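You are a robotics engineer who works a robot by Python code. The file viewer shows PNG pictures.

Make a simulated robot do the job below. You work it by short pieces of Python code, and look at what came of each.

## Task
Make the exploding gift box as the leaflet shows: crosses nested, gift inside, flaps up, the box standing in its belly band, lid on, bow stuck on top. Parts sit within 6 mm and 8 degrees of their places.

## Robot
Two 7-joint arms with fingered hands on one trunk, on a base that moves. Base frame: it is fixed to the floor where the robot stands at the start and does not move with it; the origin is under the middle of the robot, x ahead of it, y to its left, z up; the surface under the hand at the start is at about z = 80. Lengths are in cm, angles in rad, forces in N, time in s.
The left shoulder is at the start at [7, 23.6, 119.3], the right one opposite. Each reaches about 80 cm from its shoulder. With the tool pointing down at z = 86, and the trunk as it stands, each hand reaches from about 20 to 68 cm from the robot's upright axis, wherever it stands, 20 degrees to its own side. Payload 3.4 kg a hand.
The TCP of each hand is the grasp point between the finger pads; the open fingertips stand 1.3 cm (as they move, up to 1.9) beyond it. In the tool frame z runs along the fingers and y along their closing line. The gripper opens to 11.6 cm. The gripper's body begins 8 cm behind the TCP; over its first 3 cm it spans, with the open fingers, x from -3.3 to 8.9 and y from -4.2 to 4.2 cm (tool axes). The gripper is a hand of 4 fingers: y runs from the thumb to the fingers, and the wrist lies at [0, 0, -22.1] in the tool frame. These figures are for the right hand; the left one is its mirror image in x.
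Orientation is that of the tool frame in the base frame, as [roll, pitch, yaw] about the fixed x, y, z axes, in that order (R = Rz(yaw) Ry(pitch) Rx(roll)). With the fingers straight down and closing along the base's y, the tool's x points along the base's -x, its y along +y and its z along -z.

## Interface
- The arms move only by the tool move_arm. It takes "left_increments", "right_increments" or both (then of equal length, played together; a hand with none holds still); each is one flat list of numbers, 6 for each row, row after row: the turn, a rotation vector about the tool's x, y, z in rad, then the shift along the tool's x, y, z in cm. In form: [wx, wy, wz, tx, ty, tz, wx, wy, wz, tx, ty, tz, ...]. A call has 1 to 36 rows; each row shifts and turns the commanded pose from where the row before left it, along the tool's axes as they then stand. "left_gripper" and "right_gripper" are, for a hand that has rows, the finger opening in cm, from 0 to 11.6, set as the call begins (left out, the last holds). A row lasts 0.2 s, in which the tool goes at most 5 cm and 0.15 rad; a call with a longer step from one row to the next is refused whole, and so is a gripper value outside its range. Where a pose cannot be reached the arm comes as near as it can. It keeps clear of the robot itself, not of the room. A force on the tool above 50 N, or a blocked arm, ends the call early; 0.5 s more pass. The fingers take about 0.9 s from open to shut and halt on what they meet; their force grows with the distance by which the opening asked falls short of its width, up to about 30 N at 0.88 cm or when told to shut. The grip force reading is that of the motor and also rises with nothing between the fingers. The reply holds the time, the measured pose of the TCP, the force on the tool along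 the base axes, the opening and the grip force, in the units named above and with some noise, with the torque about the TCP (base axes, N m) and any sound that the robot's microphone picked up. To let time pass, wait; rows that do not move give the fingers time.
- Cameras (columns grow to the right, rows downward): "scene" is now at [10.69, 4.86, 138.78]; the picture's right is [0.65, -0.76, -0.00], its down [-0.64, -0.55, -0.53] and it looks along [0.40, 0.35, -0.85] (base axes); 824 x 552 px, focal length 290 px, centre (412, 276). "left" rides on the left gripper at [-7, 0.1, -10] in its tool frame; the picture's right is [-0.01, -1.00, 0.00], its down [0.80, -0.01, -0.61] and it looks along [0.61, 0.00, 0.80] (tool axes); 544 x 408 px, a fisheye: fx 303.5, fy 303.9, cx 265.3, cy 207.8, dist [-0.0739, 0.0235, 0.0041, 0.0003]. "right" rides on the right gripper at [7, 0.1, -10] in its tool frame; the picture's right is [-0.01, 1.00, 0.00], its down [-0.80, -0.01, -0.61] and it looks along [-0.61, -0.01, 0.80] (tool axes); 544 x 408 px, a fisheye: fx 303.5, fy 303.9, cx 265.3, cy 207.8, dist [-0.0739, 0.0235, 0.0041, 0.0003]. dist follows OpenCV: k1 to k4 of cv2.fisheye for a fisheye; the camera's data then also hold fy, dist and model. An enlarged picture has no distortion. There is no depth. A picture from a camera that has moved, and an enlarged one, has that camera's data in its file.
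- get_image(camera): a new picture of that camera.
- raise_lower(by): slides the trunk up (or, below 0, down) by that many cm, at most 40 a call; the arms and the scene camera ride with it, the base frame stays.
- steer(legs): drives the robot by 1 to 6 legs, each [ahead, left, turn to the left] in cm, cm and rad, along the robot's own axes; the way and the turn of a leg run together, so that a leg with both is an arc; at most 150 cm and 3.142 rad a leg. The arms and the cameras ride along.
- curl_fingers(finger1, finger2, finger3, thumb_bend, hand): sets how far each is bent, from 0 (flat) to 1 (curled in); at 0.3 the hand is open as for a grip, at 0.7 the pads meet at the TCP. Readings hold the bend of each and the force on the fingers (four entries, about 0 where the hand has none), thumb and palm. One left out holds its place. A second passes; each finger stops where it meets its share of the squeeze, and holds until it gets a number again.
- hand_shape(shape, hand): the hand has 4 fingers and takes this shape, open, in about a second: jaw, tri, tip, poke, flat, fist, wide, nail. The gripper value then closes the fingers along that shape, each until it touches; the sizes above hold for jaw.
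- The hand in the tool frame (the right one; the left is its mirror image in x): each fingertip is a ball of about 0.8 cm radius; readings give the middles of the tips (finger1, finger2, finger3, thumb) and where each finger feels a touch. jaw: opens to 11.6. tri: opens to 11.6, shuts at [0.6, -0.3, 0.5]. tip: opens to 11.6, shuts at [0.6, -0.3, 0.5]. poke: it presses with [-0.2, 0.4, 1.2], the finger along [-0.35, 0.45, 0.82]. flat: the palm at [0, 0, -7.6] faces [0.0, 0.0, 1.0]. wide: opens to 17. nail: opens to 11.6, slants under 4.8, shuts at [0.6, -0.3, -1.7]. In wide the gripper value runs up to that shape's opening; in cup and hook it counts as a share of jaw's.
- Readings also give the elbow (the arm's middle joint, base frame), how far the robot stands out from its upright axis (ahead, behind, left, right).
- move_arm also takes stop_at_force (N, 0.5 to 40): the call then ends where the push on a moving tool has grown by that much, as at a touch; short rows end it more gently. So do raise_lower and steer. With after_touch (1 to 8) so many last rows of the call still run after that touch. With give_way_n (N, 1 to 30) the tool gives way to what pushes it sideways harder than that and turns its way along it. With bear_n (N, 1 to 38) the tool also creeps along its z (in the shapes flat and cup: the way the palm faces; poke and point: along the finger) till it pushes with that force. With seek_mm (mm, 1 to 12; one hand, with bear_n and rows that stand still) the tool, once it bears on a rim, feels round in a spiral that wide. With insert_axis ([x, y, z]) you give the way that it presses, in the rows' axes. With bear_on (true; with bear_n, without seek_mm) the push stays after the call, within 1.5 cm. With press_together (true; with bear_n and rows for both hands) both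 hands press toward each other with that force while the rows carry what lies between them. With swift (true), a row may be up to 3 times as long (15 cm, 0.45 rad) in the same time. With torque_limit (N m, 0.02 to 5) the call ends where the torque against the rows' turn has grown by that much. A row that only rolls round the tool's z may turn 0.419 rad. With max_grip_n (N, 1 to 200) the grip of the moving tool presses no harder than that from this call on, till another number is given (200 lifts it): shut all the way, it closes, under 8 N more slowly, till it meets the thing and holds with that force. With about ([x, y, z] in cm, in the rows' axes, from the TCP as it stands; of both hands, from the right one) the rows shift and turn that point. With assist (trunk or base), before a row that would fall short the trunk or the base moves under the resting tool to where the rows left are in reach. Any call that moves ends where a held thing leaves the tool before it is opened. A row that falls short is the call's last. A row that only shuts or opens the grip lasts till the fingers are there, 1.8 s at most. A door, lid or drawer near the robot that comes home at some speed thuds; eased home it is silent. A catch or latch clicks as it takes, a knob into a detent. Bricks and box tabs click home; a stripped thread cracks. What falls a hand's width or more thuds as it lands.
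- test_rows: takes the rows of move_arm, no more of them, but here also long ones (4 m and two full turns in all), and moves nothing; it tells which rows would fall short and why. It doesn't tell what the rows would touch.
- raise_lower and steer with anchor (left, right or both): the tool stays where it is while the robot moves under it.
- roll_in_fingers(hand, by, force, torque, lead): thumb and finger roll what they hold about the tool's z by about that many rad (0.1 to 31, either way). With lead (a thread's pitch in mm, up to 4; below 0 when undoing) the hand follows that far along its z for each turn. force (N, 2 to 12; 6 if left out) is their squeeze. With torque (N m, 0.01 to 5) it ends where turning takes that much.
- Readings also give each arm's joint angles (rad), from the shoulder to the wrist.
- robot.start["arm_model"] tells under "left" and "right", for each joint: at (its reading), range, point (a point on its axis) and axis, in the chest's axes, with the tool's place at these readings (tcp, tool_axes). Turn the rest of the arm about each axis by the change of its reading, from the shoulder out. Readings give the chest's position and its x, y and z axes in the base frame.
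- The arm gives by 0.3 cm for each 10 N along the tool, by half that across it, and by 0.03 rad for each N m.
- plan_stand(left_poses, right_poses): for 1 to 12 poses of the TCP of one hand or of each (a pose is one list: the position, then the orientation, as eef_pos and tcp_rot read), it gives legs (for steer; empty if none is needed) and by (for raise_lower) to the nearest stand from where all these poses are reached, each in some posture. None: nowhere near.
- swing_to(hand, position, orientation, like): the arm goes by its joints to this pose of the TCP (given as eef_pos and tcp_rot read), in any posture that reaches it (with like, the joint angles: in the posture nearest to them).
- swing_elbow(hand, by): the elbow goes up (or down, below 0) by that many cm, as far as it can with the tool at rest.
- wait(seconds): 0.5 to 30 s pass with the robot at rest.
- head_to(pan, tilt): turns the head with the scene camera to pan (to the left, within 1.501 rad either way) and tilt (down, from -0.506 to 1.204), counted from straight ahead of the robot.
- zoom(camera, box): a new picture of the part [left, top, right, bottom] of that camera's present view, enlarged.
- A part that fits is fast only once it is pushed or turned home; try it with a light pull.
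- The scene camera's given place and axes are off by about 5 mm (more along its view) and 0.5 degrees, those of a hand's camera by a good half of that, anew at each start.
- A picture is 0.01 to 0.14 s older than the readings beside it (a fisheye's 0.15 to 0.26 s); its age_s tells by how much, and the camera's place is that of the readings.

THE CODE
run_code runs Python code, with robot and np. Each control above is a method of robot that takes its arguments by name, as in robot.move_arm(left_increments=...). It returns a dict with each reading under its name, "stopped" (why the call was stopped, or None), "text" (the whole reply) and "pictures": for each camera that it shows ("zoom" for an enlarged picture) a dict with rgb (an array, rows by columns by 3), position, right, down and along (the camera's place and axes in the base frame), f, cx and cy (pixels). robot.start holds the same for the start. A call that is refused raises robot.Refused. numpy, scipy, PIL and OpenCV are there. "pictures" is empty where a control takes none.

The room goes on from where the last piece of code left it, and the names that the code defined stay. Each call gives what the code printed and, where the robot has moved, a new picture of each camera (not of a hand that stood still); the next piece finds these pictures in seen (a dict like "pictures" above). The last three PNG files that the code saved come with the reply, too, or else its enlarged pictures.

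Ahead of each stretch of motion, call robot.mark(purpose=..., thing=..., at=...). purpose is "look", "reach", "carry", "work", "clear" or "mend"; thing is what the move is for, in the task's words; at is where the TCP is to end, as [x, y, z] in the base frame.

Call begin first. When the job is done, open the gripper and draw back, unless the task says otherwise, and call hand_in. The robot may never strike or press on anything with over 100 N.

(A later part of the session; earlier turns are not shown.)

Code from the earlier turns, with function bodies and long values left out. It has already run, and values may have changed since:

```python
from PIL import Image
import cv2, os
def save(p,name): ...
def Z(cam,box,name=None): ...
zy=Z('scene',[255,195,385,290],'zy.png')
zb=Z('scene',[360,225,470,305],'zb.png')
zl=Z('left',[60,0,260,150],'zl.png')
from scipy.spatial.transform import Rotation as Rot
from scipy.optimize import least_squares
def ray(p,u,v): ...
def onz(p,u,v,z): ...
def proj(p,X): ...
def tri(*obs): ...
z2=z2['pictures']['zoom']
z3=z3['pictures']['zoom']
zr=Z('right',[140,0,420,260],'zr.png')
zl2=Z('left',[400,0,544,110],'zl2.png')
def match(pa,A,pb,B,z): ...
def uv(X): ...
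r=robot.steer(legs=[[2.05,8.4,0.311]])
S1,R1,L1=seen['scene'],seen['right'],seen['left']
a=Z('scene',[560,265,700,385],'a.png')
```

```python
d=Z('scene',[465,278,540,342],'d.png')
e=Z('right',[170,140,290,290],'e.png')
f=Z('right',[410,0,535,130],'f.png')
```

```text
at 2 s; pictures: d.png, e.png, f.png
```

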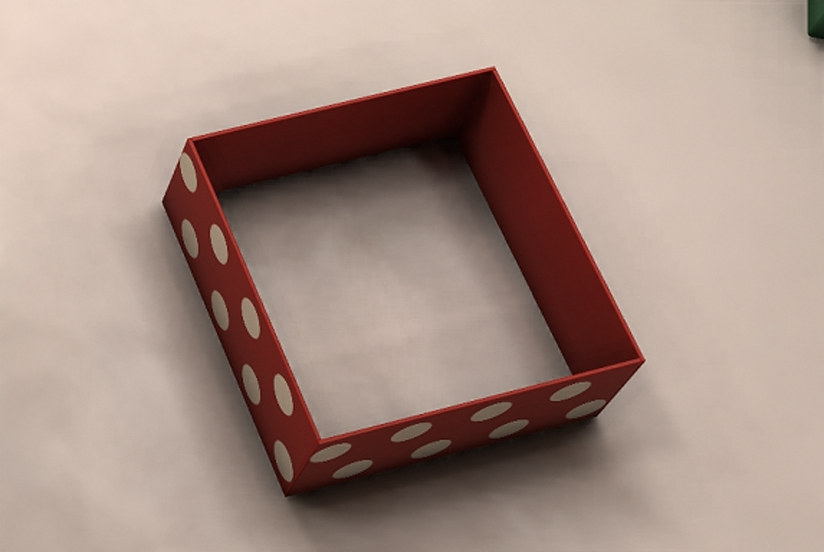

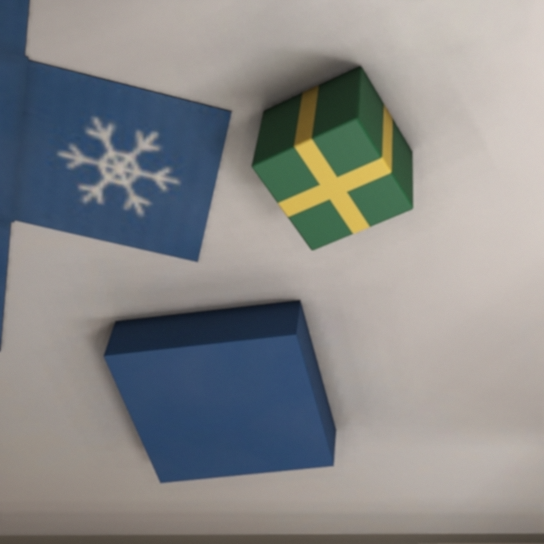

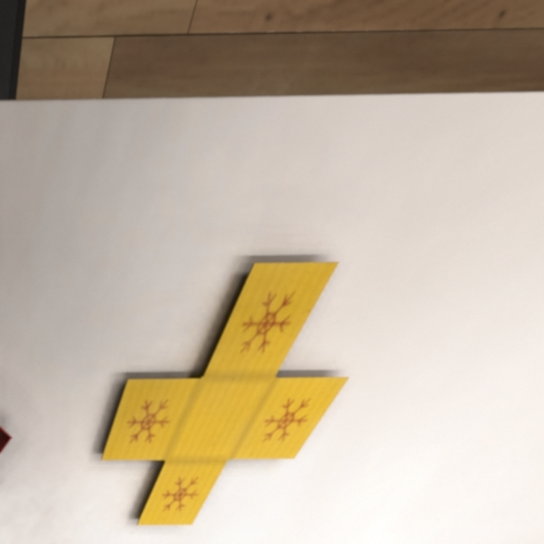

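```python
from scipy.ndimage import map_coordinates, gaussian_filter
PIX={}
PIX['s1b']=a;PIX['s1band']=d;PIX['r1lid']=e;PIX['r1y']=f
PIX['s1p']=Z('scene',[545,345,695,485]);PIX['s1y']=Z('scene',[355,215,460,295]);PIX['s1g']=Z('scene',[535,225,635,295],'g.png')
PIX['r1p']=Z('right',[20,0,165,130],'rp.png');PIX['r1b']=Z('right',[65,85,220,240]);PIX['r1band']=Z('right',[230,0,360,105],'rb.png')
PIX['l1y']=Z('left',[215,0,385,70]);PIX['l1band']=Z('left',[430,0,520,60])
PIX.update(s0y=zy,l0y=zl,s0b=z2,s0p=z3,r0p=zr,s0band=zb,l0p=zl2)
def cross_pts(cx,cy,z,yaw,hw,L):
    pts=[]
    for k in range(4):
        t=yaw+k*np.pi/2;ex=np.array([np.cos(t),np.sin(t)]);ey=np.array([-ex[1],ex[0]])
        for q in [(hw,-hw),(L,-hw),(L,hw)]:
            pts.append([*(np.array([cx,cy])+q[0]*ex+q[1]*ey),z])
    return np.array(pts)
def cross_edges(par):
    P=cross_pts(*par);return [(P[i],P[(i+1)%12]) for i in range(12)]
def colmask(rgb,kind):
    r,g,b=[rgb[...,i].astype(float) for i in range(3)];s=r+g+b+30
    if kind=='blue': return np.clip(((b-r)/s+0.05)/0.3,0,1)
    if kind=='yellow': return np.clip(((r-b)/s-0.08)/0.3,0,1)*np.clip((r-70)/80,0,1)
    if kind=='pink': return np.clip(((r-g)/s-0.04)/0.1,0,1)*np.clip((r-60)/50,0,1)
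def find_edges(p,edges,kind=None,w=12,n=9,t0=0.12,t1=0.88):
    im=gaussian_filter(p['rgb'].astype(float),(0.7,0.7,0));H,W=im.shape[:2];out=[]
    m=gaussian_filter(colmask(p['rgb'],kind),0.8) if kind else None
    for i,(A,B) in enumerate(edges):
        for t in np.linspace(t0,t1,n):
            X=A+(B-A)*t
            if (X-p['position'])@p['along']<3: continue
            q,q2=proj(p,[X,X+(B-A)*0.01]);dn=q2-q;dn=np.array([-dn[1],dn[0]])/np.linalg.norm(dn)
            if not(w<q[0]<W-w and w<q[1]<H-w):continue
            s=np.arange(-w,w+.01,0.25);xy=q+s[:,None]*dn
            prof=np.stack([map_coordinates(im[...,c],[xy[:,1],xy[:,0]],order=1) for c in range(3)],1)
            g=np.linalg.norm(np.gradient(prof,axis=0),axis=1)
            if kind:
                mp=map_coordinates(m,[xy[:,1],xy[:,0]],order=1)
                if abs(mp[:6].mean()-mp[-6:].mean())<0.5: continue
                g=abs(np.gradient(mp))
            g=gaussian_filter(g,2);j=g.argmax()
            if j<3 or j>len(s)-4: continue
            out.append((i,xy[j]+0.5))
    return out
def edge_res(p,edges,meas):
    if not meas: return np.zeros(0)
    idx=np.array([m[0] for m in meas]);q=np.array([m[1] for m in meas])
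    A=proj(p,np.array([e[0] for e in edges]))[idx];B=proj(p,np.array([e[1] for e in edges]))[idx]
    dn=B-A;dn/=np.linalg.norm(dn,axis=1)[:,None]
    return (q-A)[:,0]*dn[:,1]-(q-A)[:,1]*dn[:,0]
def fit_cross(p,par,kind,free=(0,1,3,4,5),ws=(25,10,6)):
    par=np.array(par,float);free=list(free)
    for w in ws:
        meas=find_edges(p,cross_edges(par),kind,w)
        def fn(x):
            q=par.copy();q[free]=x;return edge_res(p,cross_edges(q),meas)
        s=least_squares(fn,par[free],loss='soft_l1',f_scale=0.7);par[free]=s.x
    return par,meas,np.median(abs(s.fun))
init={'blue':[63,13.4,80.2,0.005,3.9,11.75],'pink':[44.9,3.45,81.6,0.28,3.55,10.7],'yellow':[30.4,52.9,81.6,0.31,3.2,9.6]}
MEAS=[]
for kind,keys in {'blue':['s0b','s1b','r0p','r1b'],'pink':['s0p','s1p','r0p','r1p','l0p'],'yellow':['s0y','s1y','l0y','l1y','r1y']}.items():
    for k in keys:
        par,meas,e_=fit_cross(PIX[k],init[kind],kind);MEAS.append((kind,k,meas))
        print(kind,k,np.round(par,3).tolist(),len(meas),round(e_,2))
```

```text
blue s0b [62.756, 13.383, 80.2, 0.007, 3.873, 11.763] 95 0.27
blue s1b [62.529, 13.423, 80.2, 0.008, 3.864, 11.71] 107 0.32
blue r0p [62.676, 13.114, 80.2, 0.008, 3.761, 11.628] 106 0.2
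blue r1b [62.604, 13.097, 80.2, 0.01, 3.845, 11.716] 79 0.25
pink s0p [44.764, 3.58, 81.6, 0.28, 3.465, 10.616] 108 0.24
pink s1p [44.61, 3.687, 81.6, 0.282, 3.457, 10.583] 108 0.35
pink r0p [44.868, 3.372, 81.6, 0.282, 3.455, 10.562] 100 0.12
pink r1p [44.749, 3.435, 81.6, 0.284, 3.477, 10.612] 99 0.17
pink l0p [45.057, 3.643, 81.6, 0.286, 3.49, 10.7] 108 0.13
yellow s0y [30.43, 52.952, 81.6, 0.305, 3.093, 9.603] 108 0.3
yellow s1y [30.304, 52.854, 81.6, 0.305, 3.091, 9.571] 108 0.28
yellow l0y [30.287, 53.033, 81.6, 0.311, 3.099, 9.611] 108 0.13
yellow l1y [30.35, 53.016, 81.6, 0.308, 3.095, 9.585] 61 0.12
yellow r1y [30.347, 52.301, 81.6, 0.305, 3.055, 9.47] 108 0.22
at 2 s; pictures: g.png, rp.png, rb.png
```

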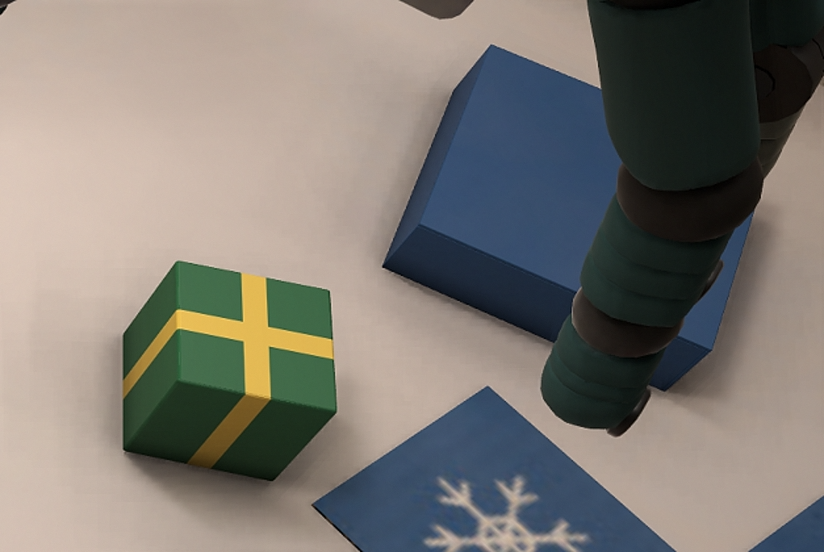

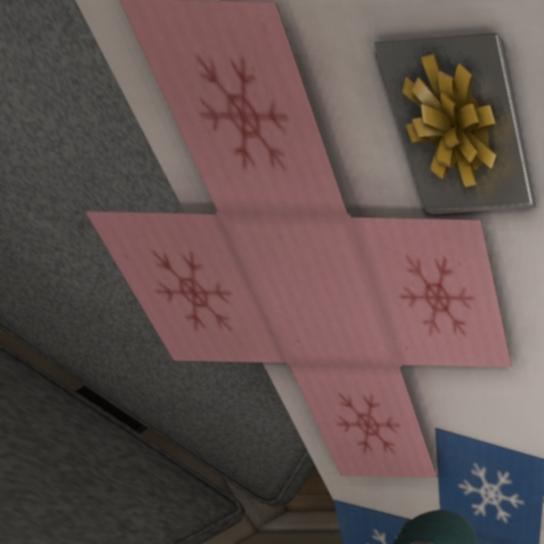

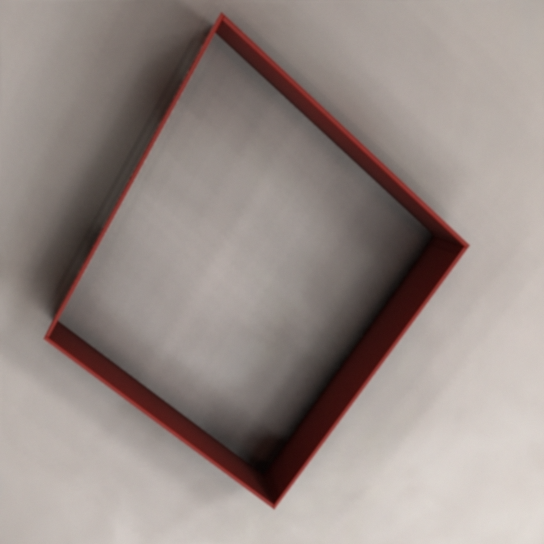

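```python
def adj(p,x,y=None):
    # x: mount offset in camera axes (t3,r3); y: shot offset in camera axes
    q=dict(p);M=np.stack([p['right'],p['down'],p['along']],1).astype(float)
    u_,_,vt=np.linalg.svd(M);M=u_@vt
    x=np.array(x,float)+(0 if y is None else y)
    q['position']=np.array(p['position'])+M@x[:3];M=M@Rot.from_rotvec(x[3:]).as_matrix()
    q['right'],q['down'],q['along']=M.T;return q
def sq(cx,cy,yaw,h,z,hy=None):
    hy=h if hy is None else hy
    c_,s_=np.cos(yaw),np.sin(yaw)
    return np.array([[cx+c_*a-s_*b,cy+s_*a+c_*b,z] for a,b in [(h,hy),(-h,hy),(-h,-hy),(h,-hy)]])
PTS=[('band','s0band',[(235,229),(365,407),(578,293),(442,125),(241,287),(366,460),(571,348)]),
('band','s1band',[(188,138),(319,443),(645,360),(494,67),(162,203),(286,496),(594,418)]),
('band','r1band',[(222,12),(469,245),(274,509),(44,338)]),
('gift','s0b',[(150,247),(233,242),(220,185),(143,188),(146,292),(223,289)]),
('gift','s1g',[(177,261),(331,291),(337,412),(177,382),(123,449),(272,482),(123,335)]),
('gift','r1lid',[(251,164),(312,250),(413,208),(359,119),(361,66),(264,110)]),
('lid','s0b',[(261,146),(408,172),(420,76),(283,52),(256,173),(398,199)]),
('lid','s1g',[(492,44),(421,224),(712,350),(382,266),(667,391),(453,92)]),
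('lid','r1lid',[(104,355),(297,335),(333,465),(160,482),(300,301),(114,321)])]
OBJ={'blue':[62.6,13.3,80.15,0.008,3.86,11.72],'pink':[44.8,3.55,81.6,0.283,3.47,10.6],'yellow':[30.35,52.95,81.6,0.307,3.09,9.58],
'band':[40.0,29.5,-0.3,4.17,3.5],'gift':[58.7,29.5,0.78,2.2,4.0],'lid':[72.8,27.9,0.45,4.3,2.3]}
def boxpts(par,zt): return np.vstack([sq(par[0],par[1],par[2],par[3],zt+par[4]),sq(par[0],par[1],par[2],par[3],zt)])
ASS=[]
for o,k,pts in PTS:
    pr=proj(PIX[k],boxpts(OBJ[o],80));nt=4 if not(o=='lid' and k=='s1g') else 3
    idx=[int(np.linalg.norm(pr[:4]-q,axis=1).argmin()) if i<nt else 4+int(np.linalg.norm(pr[4:]-q,axis=1).argmin()) for i,q in enumerate(pts)]
    ASS.append((o,k,idx,np.array(pts,float)+0.5))
shots=['s0','s1','r0','r1','l0','l1'];names=list(OBJ)
def unpack(x):
    cam={c:x[6*i:6*i+6] for i,c in enumerate('srl')};sh={s:x[18+6*i:24+6*i] for i,s in enumerate(shots)}
    o={};j=54
    for n in names:o[n]=x[j:j+len(OBJ[n])];j+=len(OBJ[n])
    return cam,sh,o,x[j]
def fn(x):
    cam,sh,o,zt=unpack(x);r=[]
    PP={k:adj(p,cam[k[0]],sh[k[:2]]) for k,p in PIX.items()}
    for kind,k,meas in MEAS:r.append(edge_res(PP[k],cross_edges(o[kind]),meas)/1.5)
    for n,k,idx,pts in ASS:r.append((proj(PP[k],boxpts(o[n],zt)[idx])-pts).ravel()/1.0)
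    r.append(cam['s']/([.4]*3+[.006]*3));r.append(cam['r']/([.25]*3+[.004]*3));r.append(cam['l']/([.25]*3+[.004]*3))
    for s in shots:r.append(sh[s]/([.07]*3+[.0015]*3))
    r.append([(o['blue'][2]-zt-0.1)/0.03,(o['pink'][2]-o['yellow'][2])/0.03])
    return np.concatenate(r)
x0=np.concatenate([np.zeros(54)]+[OBJ[n] for n in names]+[[80.]])
s=least_squares(fn,x0,loss='soft_l1',f_scale=2.,x_scale='jac');cam,sh,o,zt=unpack(s.x)
np.set_printoptions(precision=3)
print(cam,zt);[print(n,o[n]) for n in o];print(np.median(abs(s.fun)),s.fun[-200:-56].std())
```

```text
{'s': array([-0.131, -0.09 , -0.055, -0.002,  0.004, -0.005]), 'r': array([ 0.01 ,  0.159, -0.08 , -0.003,  0.004, -0.   ]), 'l': array([ 0.17 , -0.129,  0.152,  0.001, -0.   ,  0.001])} 80.08624793197681
blue [62.959 13.32  80.193  0.011  3.873 11.783]
pink [45.057  3.463 81.41   0.284  3.494 10.691]
yellow [30.407 52.828 81.425  0.309  3.094  9.59 ]
band [40.03  29.306 -0.296  4.179  3.546]
gift [58.66  29.299  0.768  2.175  3.895]
lid [73.366 27.922  0.45   4.294  2.276]
0.13740830741320073 0.786648872022201
at 2 s; pictures: none, as the robot has not moved
```

```python
CAM={'scene':cam['s'],'right':cam['r'],'left':cam['l']}
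def crop(p,c,h,sc=10):
    x,y=int(c[0]),int(c[1]);im=p['rgb'][max(y-h,0):y+h,max(x-h,0):x+h]
    return cv2.resize(im,(2*h*sc,2*h*sc),interpolation=cv2.INTER_CUBIC)
def Zat(camname,X,half,name=None,base=None):
    p=base or robot.get_image(camera=camname)['pictures'][camname]
    u,v=proj(p,X)[0];H,W=p['rgb'].shape[:2];hy=half*(552/824 if camname=='scene' else 1)
    box=[int(max(u-half,0)),int(max(v-hy,0)),int(min(u+half,W)),int(min(v+hy,H))]
    return adj(Z(camname,box,name),CAM[camname])
pb=Zat('scene',[63,13.3,80.2],40,'a.png',S1)
Pb=cross_pts(*o['blue']);ims=[]
for i in (0,3,6,9):
    q=proj(pb,Pb[i])[0];print(q);ims.append(crop(pb,q,25,6))
pp=Zat('left',[30.4,52.9,81.4],50,None,L1)
Image.fromarray(np.hstack(ims)).save('b.png')
Image.fromarray(np.hstack([crop(PIX['r1band'],q,25,6) for q in [(222,26),(455,245),(274,495),(58,335)]])).save('c.png')
print(pb['f'],PIX['r1band']['f'])
```

```text
[674.326 340.643]
[358.584  63.11 ]
[128.406 233.579]
[442.562 530.999]
2981.6 979.6
at 2 s; pictures: a.png, b.png, c.png
```

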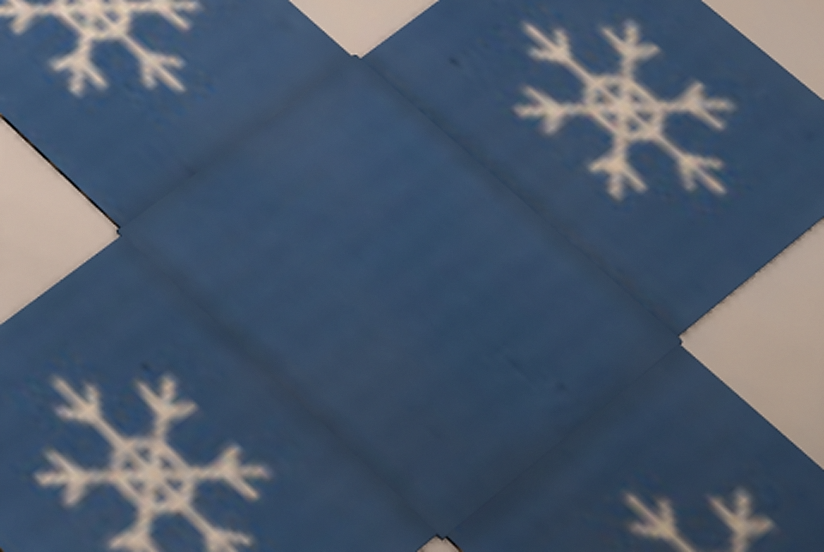

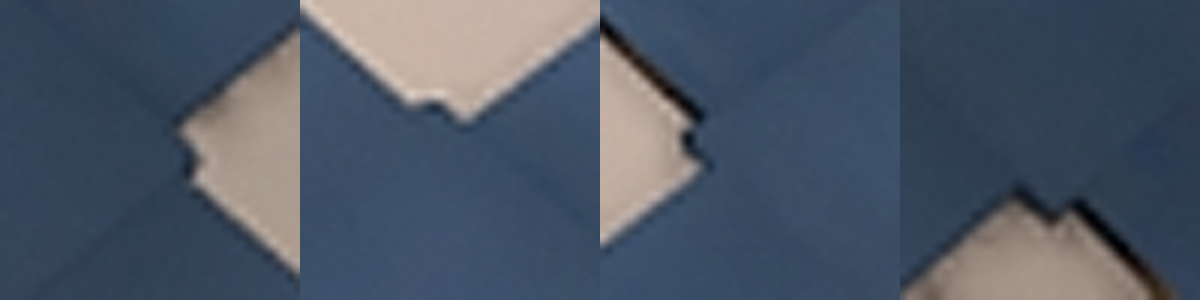

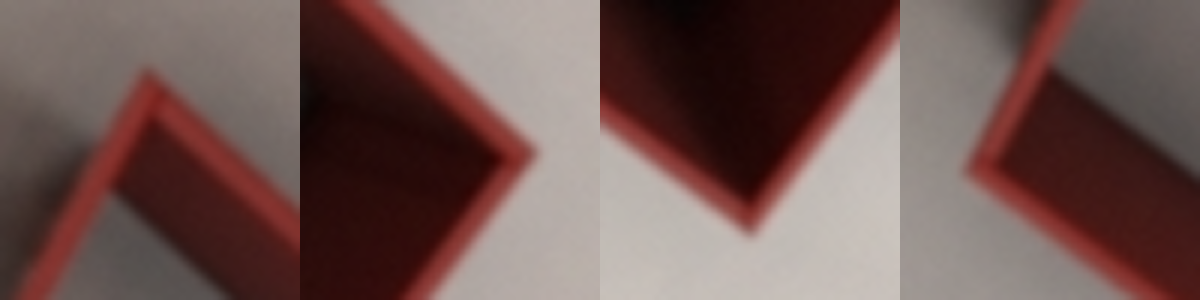

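```python
print([np.round(onz(pb,*q,80.19),2) for q in [(355.5,54.5),(682.5,343.5),(442.5,538),(117,232.5)]])
ST={'r':r}
def cur(h):
    r=ST['r'];return np.array(r[h+'_eef_pos'],float),Rot.from_euler('xyz',r[h+'_tcp_rot']).as_matrix()
def Rdown(yaw,tilt=0,tdir=0):
    # tool x along yaw, fingers down; then leaned by tilt so the fingers point toward heading tdir
    x=np.array([np.cos(yaw),np.sin(yaw),0]);z=np.array([0,0,-1.]);R=np.stack([x,np.cross(z,x),z],1)
    ax=np.array([np.sin(tdir),-np.cos(tdir),0]);return Rot.from_rotvec(ax*tilt).as_matrix()@R
def path(start,wps,step=3.5,rstep=0.12,blend=2.0,ease=True,n=None):
    P=[start[0]]+[np.array(w[0],float) for w in wps];Rs=[start[1]]+[w[1] for w in wps]
    dp=[];dq=[];S=[0]
    for i in range(len(P)-1):
        rv=Rot.from_matrix(Rs[i].T@Rs[i+1]).as_rotvec()
        L=max(np.linalg.norm(P[i+1]-P[i])/step,np.linalg.norm(rv)/rstep,1e-6);S.append(S[-1]+L);dq.append(rv)
    S=np.array(S);T=S[-1]
    def at(s):
        s=min(max(s,0),T);i=min(np.searchsorted(S,s,side='right')-1,len(dq)-1);f=(s-S[i])/(S[i+1]-S[i])
        return P[i]+(P[i+1]-P[i])*f,Rs[i]@Rot.from_rotvec(dq[i]*f).as_matrix()
    N=n or max(1,int(np.ceil(T+(1.5 if ease and T>1.5 else 0))))
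    w=np.ones(N)
    if ease and N>=4: w[0]=0.5;w[-1]=0.3;w[-2]=0.7
    ss=np.cumsum(w)/w.sum()*T;out=[]
    for s_ in ss:
        b=min(blend/step,s_,T-s_)
        p=np.mean([at(s_+k*b)[0] for k in np.linspace(-1,1,9)],0);out.append((p,at(s_)[1]))
    return out
def rows(start,poses):
    p,R=start;out=[]
    for q,Q in poses:
        out+=list(Rot.from_matrix(R.T@Q).as_rotvec())+list(R.T@(q-p));p,R=q,Q
    return [float(x) for x in out]
CMD={h:cur(h) for h in ('left','right')}
def test(h,wps,start=None):
    st=CMD[h];t=robot.test_rows(**{h+'_increments':rows(st,[(np.array(w[0],float),w[1]) for w in wps])});print(t['text'])
Rg=Rdown(-np.pi/2+0.011)
test('right',[([63,13.3,86],Rg),([63,13.3,82],Rg),([68.5,8.8,82],Rg),([68.5,0.2,84],Rg),([68.5,0.2,81],Rg)])
test('right',[([63,13.3,86],Rg),([63,13.3,82],Rg),([63,7,82],Rg),([63,-1.6,84],Rg),([63,-1.6,81],Rg)])
for i in range(4): print(robot.get_image(camera='right')['pictures']['right']['position'])
```

```text
[array([66.92, 17.41, 80.19]), array([66.97,  9.36, 80.19]), array([59.  ,  9.31, 80.19]), array([58.86, 17.3 , 80.19])]
right hand would fall short: row 3 (row 3: the arm is stretched; short by 3.2 cm and 0.0 rad; another posture of the arm reaches the last pose; with assist the robot looks for a place from which the rows are in reach)
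right fingertips at the last pose, as now bent (base frame): [[61.8, -1.8, 80.4], [61.7, 2.0, 80.4], [74.9, 2.2, 80.4], [75.0, -1.6, 80.4]]
every row is in reach
right fingertips at the last pose, as now bent (base frame): [[56.3, -3.5, 80.4], [56.2, 0.3, 80.4], [69.4, 0.4, 80.4], [69.5, -3.4, 80.4]]
[ 37.53  25.31 115.02]
[ 37.53  25.31 115.02]
[ 37.53  25.31 115.02]
[ 37.53  25.31 115.02]
at 2 s; pictures: scene
```

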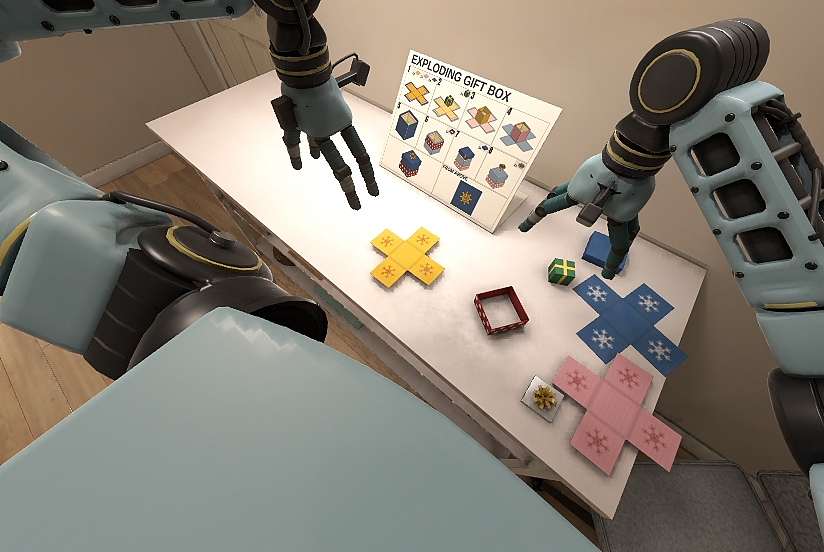

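```python
pa=adj(PIX['s1b'],CAM['scene'],sh['s1'])
print([onz(pa,*q,80.09) for q in [(763,25),(634,376),(577,517),(566,550)]])
LOG=[]
def show(r,hs=('left','right')):
    print('t',r['clock'],'stopped',r['stopped'])
    for h in hs:
        print(h,'pos',r[h+'_eef_pos'],'rot',r[h+'_tcp_rot'],'F',r[h+'_force'],'T',r[h+'_torque'],'w',r[h+'_grip_width'],'gf',r[h+'_gripper_force'],'ff',r[h+'_finger forces'])
        print('   tips',r[h+'_fingertips'],'q',r[h+'_joint angles'],'elbow',r[h+'_elbow'])
    known={k for k in robot.start}
    for k in r:
        if k not in known: print('  +',k,':',r[k])
def move(right=None,left=None,pk={},**kw):
    a={};W={h:w for h,w in (('right',right),('left',left)) if w is not None}
    ps={h:path(CMD[h],w,**pk) for h,w in W.items()}
    if len(ps)==2:
        n=max(len(p) for p in ps.values());ps={h:path(CMD[h],w,**{**pk,'n':n}) for h,w in W.items()}
    for h in ps:a[h+'_increments']=rows(CMD[h],ps[h])
    r=robot.move_arm(**a,**kw);ST['r']=r;LOG.append(r)
    for h in ps:
        CMD[h]=ps[h][-1]
        if r['stopped'] or 'bear_n' in kw or np.linalg.norm(cur(h)[0]-CMD[h][0])>0.6: CMD[h]=cur(h)
    show(r,tuple(ps));return r
robot.mark(purpose='reach',thing='blue cross',at=[62.5,13.8,82.8])
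r=move(right=[([60.5,15,90],Rdown(-1.75)),([62.5,13.8,85],Rg),([62.5,13.8,82.8],Rg)],right_gripper=4.0)
```

```text
[array([91.011, 11.612, 80.09 ]), array([67.224,  3.851, 80.09 ]), array([59.302,  1.445, 80.09 ]), array([57.657,  0.868, 80.09 ])]
t 5.9 stopped None
right pos [62.4, 13.69, 82.82] rot [-3.137, -0.001, -1.558] F [-0.2, -0.2, 0.8] T [0.01, 0.02, -0.02] w 3.99 gf 0.0 ff [0.0, 0.0, 0.0, 0.0, 0.1, 0.0]
   tips [[1.95, 2.85, 0.53], [-1.92, 2.82, 0.52], [-1.81, -2.85, 0.54], [1.87, -2.83, 0.55]] q [1.229, 0.215, -1.363, 0.759, 1.241, -1.414, -2.311] elbow [40.02, -6.84, 110.72]
  + right joints allow a turn about the tool's z of : [5.411, -0.698]
at 6 s; pictures: scene, right
```

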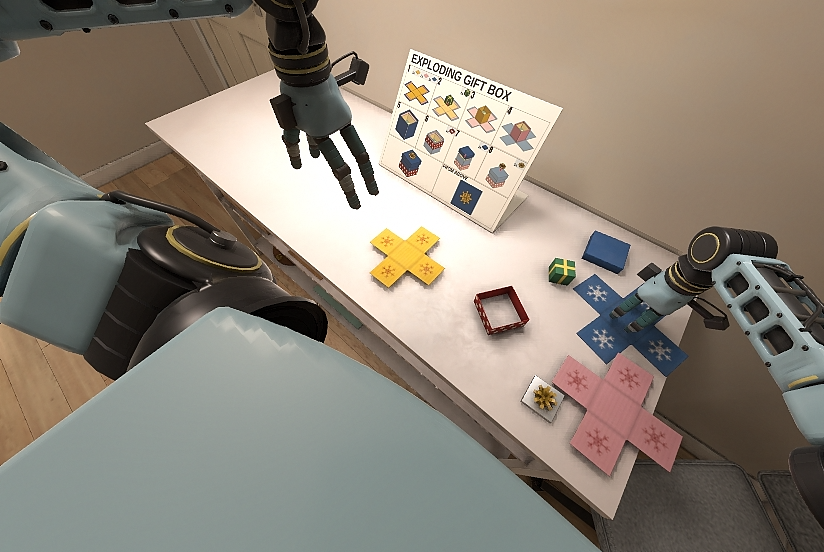

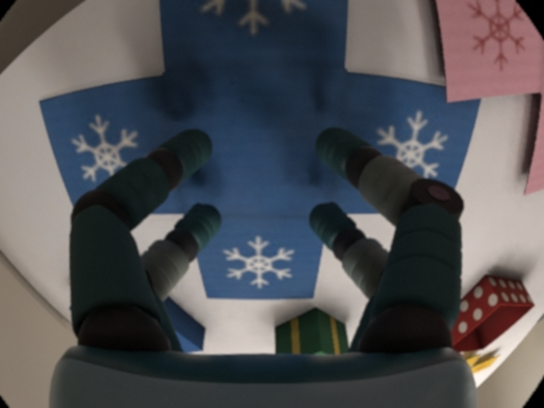

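```python
S2,R2=seen['scene'],seen['right']
hz=Z('scene',[590,250,710,350],'hz.png');hr=Z('right',[60,90,480,380]);
r2b=Z('right',[30,0,500,320]);PIX['r2b']=r2b
print(fit_cross(adj(r2b,CAM['right']),o['blue'],'blue',free=(0,1,2,3))[0])
robot.mark(purpose='work',thing='blue cross',at=[62.5,7.2,81.5])
r=move(right=[([62.5,13.8,81.75],Rg)],pk=dict(n=2))
r=robot.move_arm(right_increments=[0]*18,bear_n=4);ST['r']=r;show(r,('right',));print(r['text'][-400:])
```

```text
[62.761 13.18  80.093  0.013  3.873 11.783]
t 6.7 stopped None
right pos [62.36, 13.86, 81.78] rot [-3.137, -0.001, -1.558] F [-0.4, -0.2, 0.2] T [-0.03, -0.01, 0.0] w 3.99 gf 0.1 ff [0.0, 0.0, 0.0, 0.0, 0.0, 0.1]
   tips [[1.95, 2.85, 0.53], [-1.92, 2.82, 0.52], [-1.81, -2.85, 0.54], [1.87, -2.83, 0.55]] q [1.215, 0.197, -1.365, 0.726, 1.236, -1.393, -2.325] elbow [40.06, -6.43, 109.93]
  + right joints allow a turn about the tool's z of : [5.411, -0.698]
t 7.7 stopped None
right pos [62.41, 13.93, 81.44] rot [-3.137, 0.001, -1.558] F [0.4, 0.4, 2.7] T [0.02, 0.04, -0.01] w 3.99 gf 0.1 ff [1.4, 1.4, 0.3, 0.1, 0.1, 0.0]
   tips [[1.95, 2.85, 0.53], [-1.92, 2.82, 0.52], [-1.81, -2.85, 0.54], [1.87, -2.83, 0.55]] q [1.211, 0.188, -1.363, 0.707, 1.234, -1.386, -2.334] elbow [39.99, -6.4, 110.15]
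  + left_mean force : [0.1, -0.22, 0.05]
  + right_mean force : [-0.09, -0.01, 0.51]
  + right_touch : [[1.77, 3.0, 1.42], [-1.85, 3.05, 1.39], [-1.9, -3.02, 1.31], None]
  + right joints allow a turn about the tool's z of : [5.411, -0.698]
07, 1.234, -1.386, -2.334]
right_elbow: [39.99, -6.4, 110.15]
right joints allow a turn about the tool's z of: [5.411, -0.698]
trunk travel left (down, up): [-70.0, 24.0]
robot x, y, heading: [0.6, 8.69, 0.308]
stands out: [67.1, 26.3, 55.2, 32.8]
chest position: [0.94, 8.82, 119.21]
chest axes: [[0.953, 0.303, -0.002], [-0.303, 0.953, -0.0012], [0.0015, 0.0018, 1.0]]
head pan, tilt: [0.71, 1.007]
at 8 s; pictures: scene, right, hz.png
```

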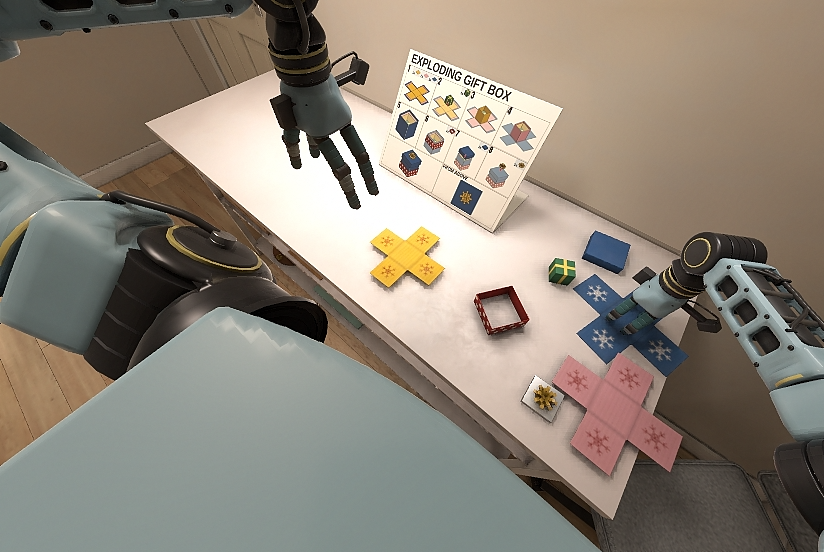

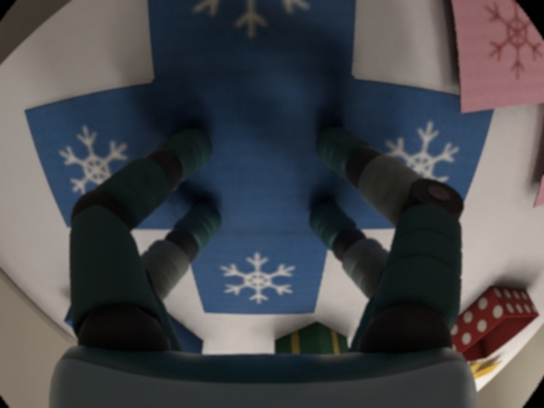

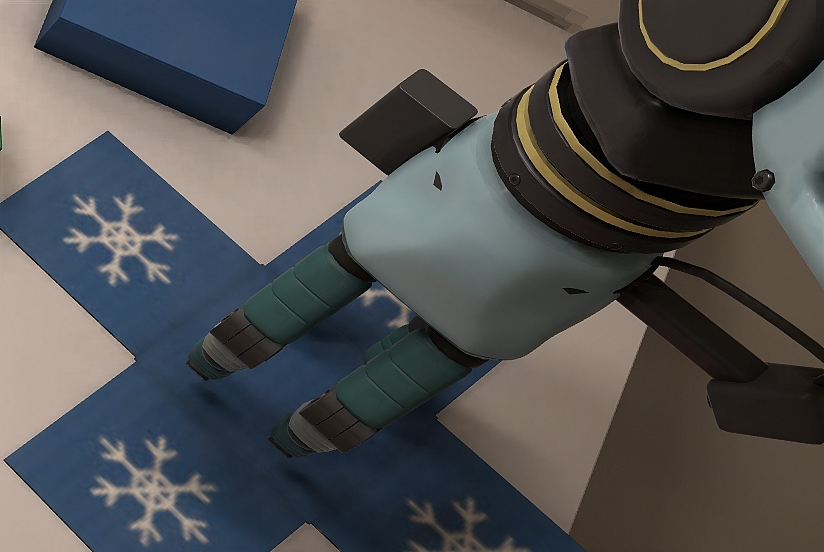

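```python
rw=[]
for dx in [0.3,0.7,1,1,1,1,0.8,0.5,0.2]: rw+=[0,0,0,dx,0,0]
r=robot.move_arm(right_increments=rw,bear_n=5);ST['r']=r;show(r,('right',));CMD['right']=cur('right')
p=adj(Z('right',[30,0,500,320]),CAM['right'])
bl=o['blue'].copy();bl[1]-=6.5
print(fit_cross(p,bl,'blue',free=(0,1,2,3),ws=(30,12,6))[0])
```

```text
t 10.4 stopped None
right pos [62.39, 7.3, 81.41] rot [3.141, 0.002, -1.563] F [-0.2, 1.0, 3.8] T [0.11, 0.04, -0.05] w 3.98 gf 0.1 ff [0.0, 2.7, 0.5, 0.0, 1.3, 0.0]
   tips [[1.94, 2.81, 0.41], [-1.92, 2.82, 0.52], [-1.81, -2.85, 0.54], [1.87, -2.83, 0.55]] q [1.162, 0.436, -1.337, 0.976, 1.237, -1.407, -2.318] elbow [40.32, -13.26, 109.36]
  + right_touch : [None, [-1.75, 3.07, 1.4], [-1.71, -2.98, 1.42], [1.83, -3.04, 1.43]]
  + right joints allow a turn about the tool's z of : [5.934, -0.698]
[62.818  6.869 80.069  0.007  3.873 11.783]
at 10 s; pictures: scene, right, 057_zoom.png
```

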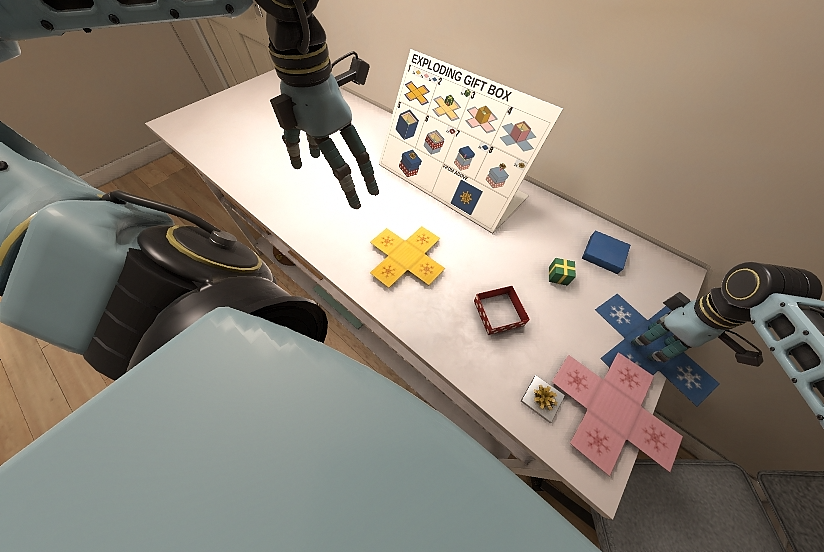

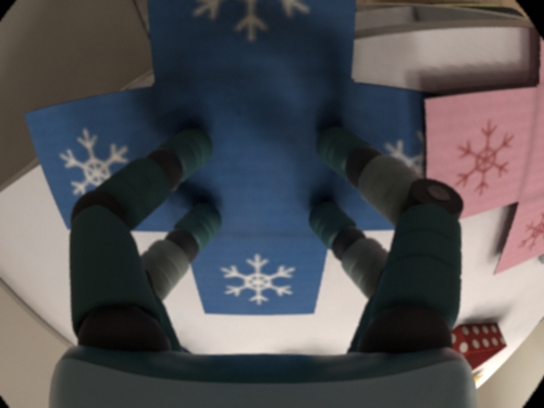

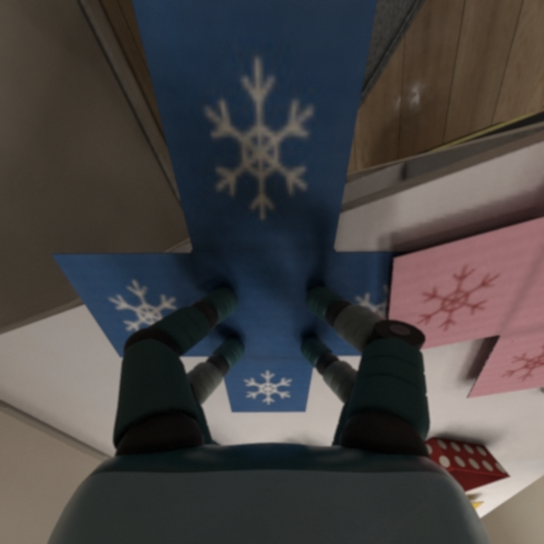

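```python
print([onz(p,*q,80.02) for q in [(343,210),(544,135),(0,333),(188,239)]])
Rg=Rdown(-np.pi/2+0.007)
robot.mark(purpose='reach',thing='blue cross',at=[62.9,-2.25,80.6])
r=move(right=[([62.45,7.3,82.6],Rg),([62.6,5.5,83.6],Rg)],pk=dict(n=2,blend=0.3))
r=move(right=[([62.9,-1.0,83.6],Rg),([62.9,-2.25,82.2],Rg)],right_gripper=9.0,pk=dict(step=2.0,blend=1.0))
p=adj(Z('right',[30,0,500,320],'a.png'),CAM['right'])
bl=[62.82,6.87,80.07,0.007,3.873,11.783]
print(fit_cross(p,bl,'blue',free=(0,1,2,3),ws=(30,12,6))[0])
```

```text
[array([58.811,  1.025, 80.02 ]), array([50.975, -1.583, 80.02 ]), array([82.189,  8.481, 80.02 ]), array([66.873,  2.326, 80.02 ])]
t 11.5 stopped None
right pos [62.65, 5.66, 83.48] rot [-3.14, 0.0, -1.561] F [0.4, -0.1, 0.4] T [-0.01, 0.03, -0.03] w 4.02 gf 0.1 ff [0.0, 0.1, 0.0, 0.0, 0.0, 0.0]
   tips [[1.94, 2.81, 0.41], [-1.92, 2.82, 0.52], [-1.81, -2.85, 0.54], [1.87, -2.83, 0.55]] q [1.178, 0.511, -1.318, 1.065, 1.246, -1.45, -2.313] elbow [39.93, -15.23, 110.28]
  + right joints allow a turn about the tool's z of : [5.934, -0.698]
t 13.2 stopped None
right pos [62.9, -2.21, 82.07] rot [-3.14, 0.0, -1.561] F [0.0, 0.9, -0.7] T [0.04, 0.03, -0.01] w 9.06 gf 0.0 ff [0.1, 0.0, 0.0, 0.1, 0.0, 0.0]
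   tips [[1.89, 5.23, 0.53], [-1.91, 5.22, 0.5], [-1.9, -5.26, 0.45], [1.91, -5.29, 0.53]] q [1.11, 0.712, -1.286, 1.175, 1.262, -1.412, -2.405] elbow [38.91, -20.66, 109.78]
  + right joints allow a turn about the tool's z of : [6.283, -0.524]
[63.054  6.895 80.048  0.01   3.873 11.783]
at 13 s; pictures: scene, right, a.png
```

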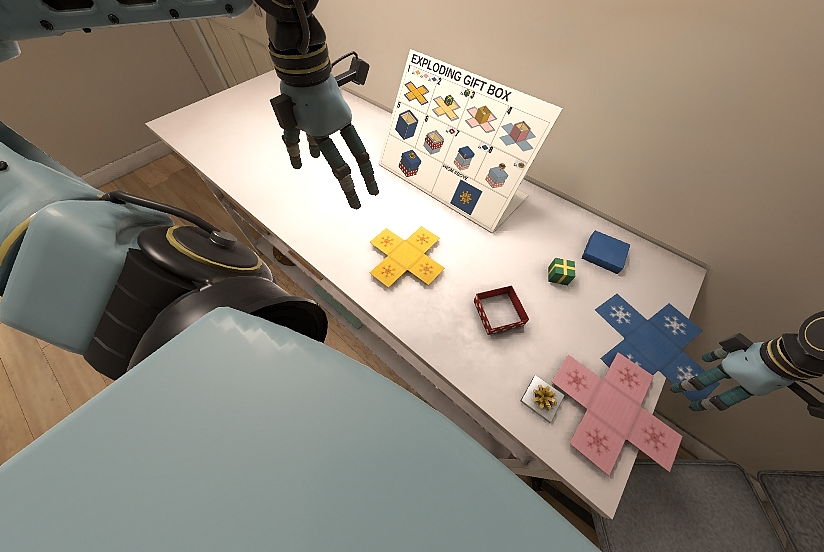

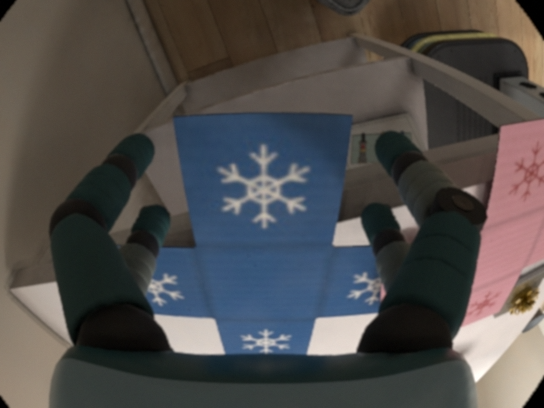

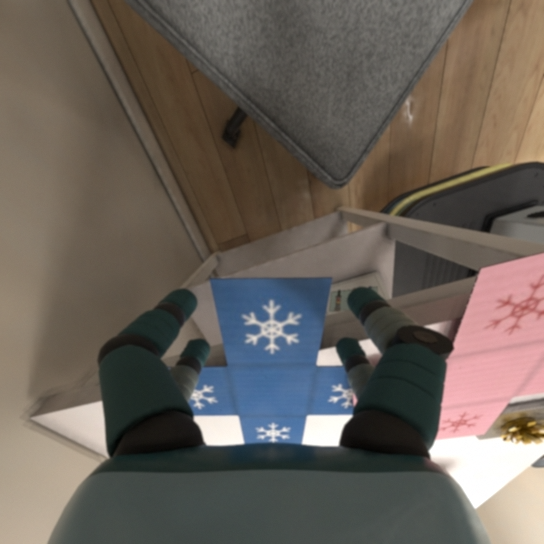

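```python
r=move(right=[([62.92,-2.35,80.65],Rg)],pk=dict(n=3))
r=robot.move_arm(right_increments=[0]*6,right_gripper=0,max_grip_n=7);ST['r']=r;show(r,('right',))
p=adj(Z('right',[100,90,440,350],'a.png'),CAM['right'])
print(fit_cross(p,bl,'blue',free=(0,1,2,3),ws=(30,12,6))[0])
```

```text
t 14.2 stopped None
right pos [62.89, -2.4, 80.49] rot [3.141, 0.0, -1.561] F [0.1, 0.0, 0.6] T [0.0, 0.0, -0.04] w 9.06 gf 0.1 ff [0.0, 0.1, 0.1, 0.1, 0.1, 0.0]
   tips [[1.89, 5.23, 0.53], [-1.91, 5.22, 0.5], [-1.9, -5.26, 0.45], [1.91, -5.29, 0.53]] q [1.087, 0.695, -1.29, 1.136, 1.253, -1.381, -2.423] elbow [38.76, -20.18, 109.25]
  + right joints allow a turn about the tool's z of : [5.585, -0.524]
t 15.6 stopped None
right pos [62.89, -2.37, 80.49] rot [-3.14, 0.0, -1.561] F [-0.2, 0.0, -0.3] T [0.01, 0.0, 0.02] w 7.24 gf 7.3 ff [5.6, 5.3, 5.1, 0.0, 6.0, 0.0]
   tips [[1.95, 4.45, 0.51], [-1.9, 4.61, 0.58], [-1.92, -4.53, 0.47], [1.96, -4.36, 0.49]] q [1.087, 0.695, -1.29, 1.138, 1.253, -1.381, -2.423] elbow [38.76, -20.18, 109.25]
  + left_mean force : [-0.21, 0.02, -0.25]
  + right_mean force : [-0.09, 0.05, 0.05]
  + right_touch : [[1.87, 4.02, 0.49], [-1.81, 3.88, 0.47], [-1.92, -3.89, 0.45], [1.86, -3.85, 0.38]]
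  + right joints allow a turn about the tool's z of : [5.585, -0.524]
[62.802  6.888 80.264 -0.001  3.873 11.783]
at 16 s; pictures: scene, right, a.png
```

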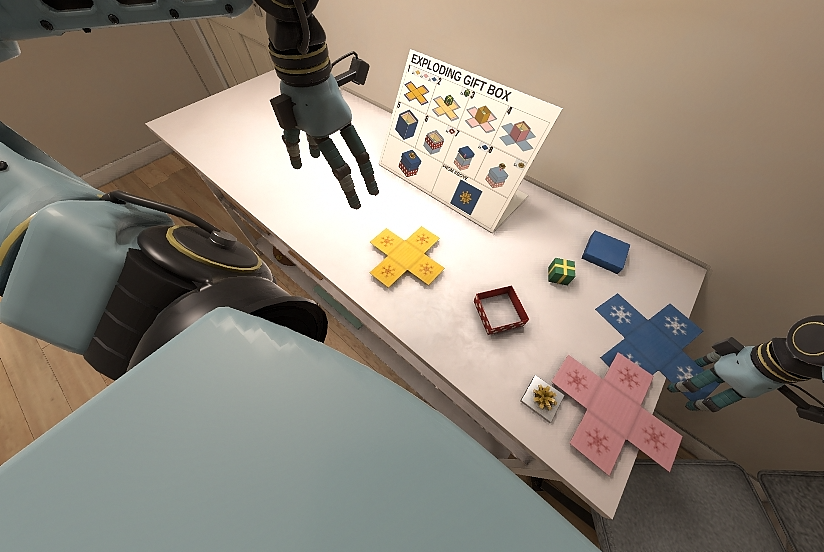

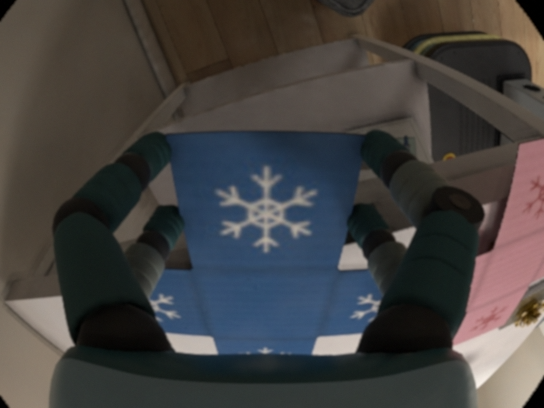

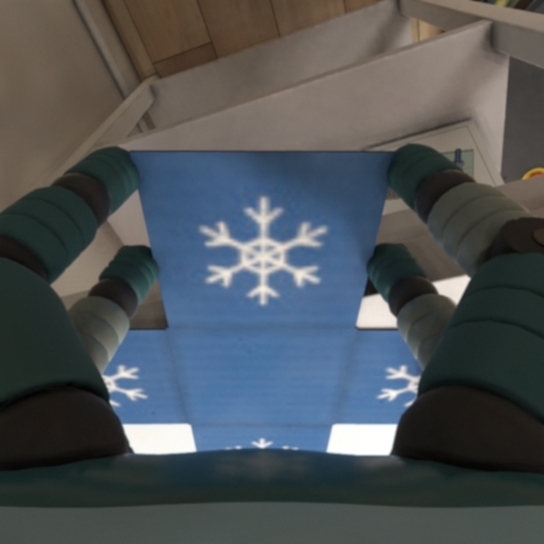

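```python
YB=-0.296
Rb=Rdown(-np.pi/2+YB)
robot.mark(purpose='carry',thing='blue cross',at=[37.3,20.4,84.1])
r=move(right=[([63.3,-2.4,81.1],Rg),([66.4,-2.4,81.15],Rb)],pk=dict(step=1.2,rstep=0.07,blend=0.3))
p=adj(Z('right',[100,90,440,350],'a.png'),CAM['right'])
q=Z('scene',[590,280,760,430],'b.png')
```

```text
t 17.7 stopped None
right pos [66.64, -2.43, 81.0] rot [-3.14, 0.0, -1.869] F [-0.3, 0.8, 0.7] T [0.01, 0.01, 0.02] w 7.22 gf 7.3 ff [6.0, 5.9, 5.7, 0.1, 6.0, 0.1]
   tips [[1.95, 4.45, 0.51], [-1.9, 4.61, 0.58], [-1.93, -4.41, 0.52], [1.96, -4.36, 0.49]] q [1.136, 0.559, -1.253, 0.859, 1.241, -1.389, -2.265] elbow [39.5, -16.47, 109.88]
  + right_touch : [[1.93, 4.0, 0.32], [-1.91, 3.91, 0.57], [-1.93, -3.92, 0.39], [1.8, -3.81, 0.26]]
  + right joints allow a turn about the tool's z of : [5.411, -0.698]
at 18 s; pictures: scene, right, a.png, b.png
```

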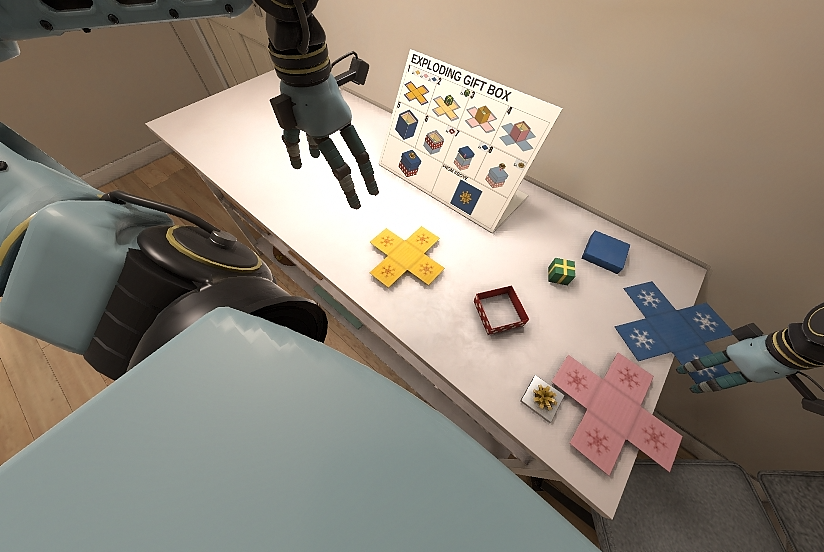

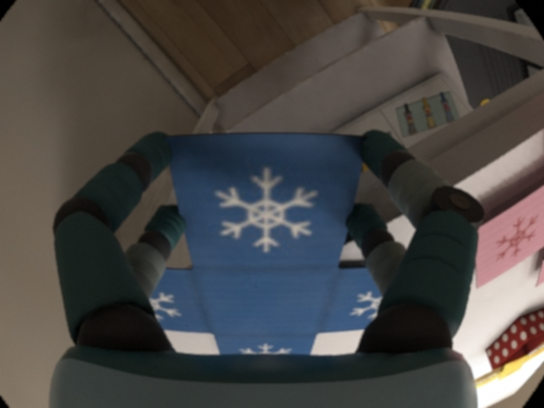

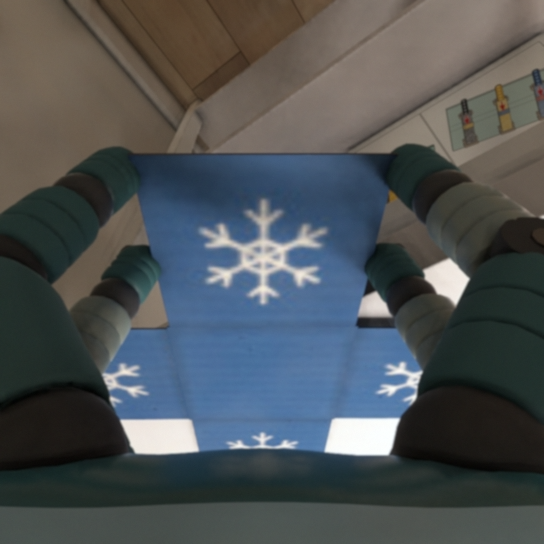

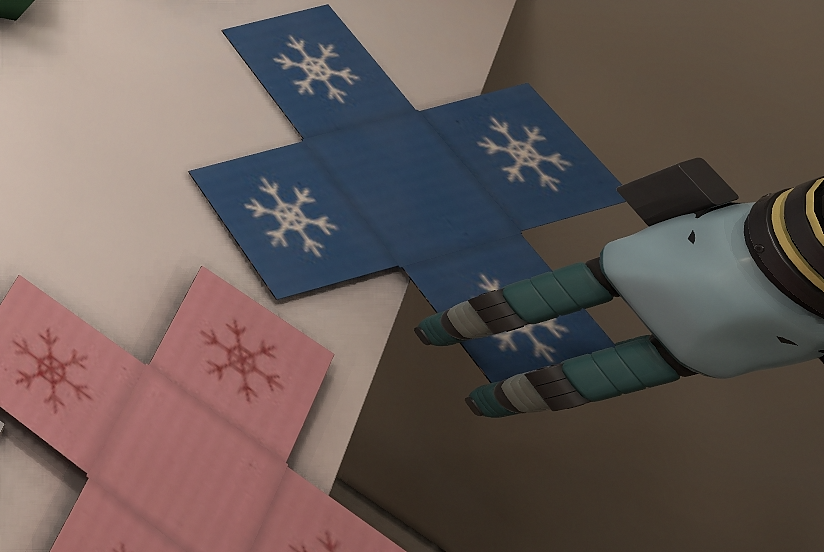

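```python
r=move(right=[([66.2,-2.2,85.5],Rb),([60,4,88],Rb)],pk=dict(step=2.2,blend=1.5),max_grip_n=10)
p=adj(Z('right',[100,90,440,350],'a.png'),CAM['right'])
q=adj(Z('scene',[550,230,760,410],'b.png'),CAM['scene'])
```

```text
t 19.8 stopped None
right pos [60.04, 3.9, 87.94] rot [-3.138, -0.002, -1.869] F [0.1, -0.5, -0.1] T [0.0, -0.02, -0.03] w 7.02 gf 9.9 ff [8.6, 8.2, 7.5, 0.0, 9.1, 0.0]
   tips [[1.95, 4.45, 0.51], [-1.9, 4.61, 0.58], [-1.93, -4.41, 0.52], [1.89, -4.23, 0.35]] q [1.197, 0.663, -1.276, 1.346, 1.269, -1.56, -1.897] elbow [40.04, -19.11, 111.19]
  + right_touch : [[1.9, 3.93, 0.17], [-1.87, 3.92, 0.26], [-1.87, -3.82, 0.18], [1.8, -3.72, 0.08]]
  + right joints allow a turn about the tool's z of : [5.76, -1.047]
at 20 s; pictures: scene, right, a.png, b.png
```

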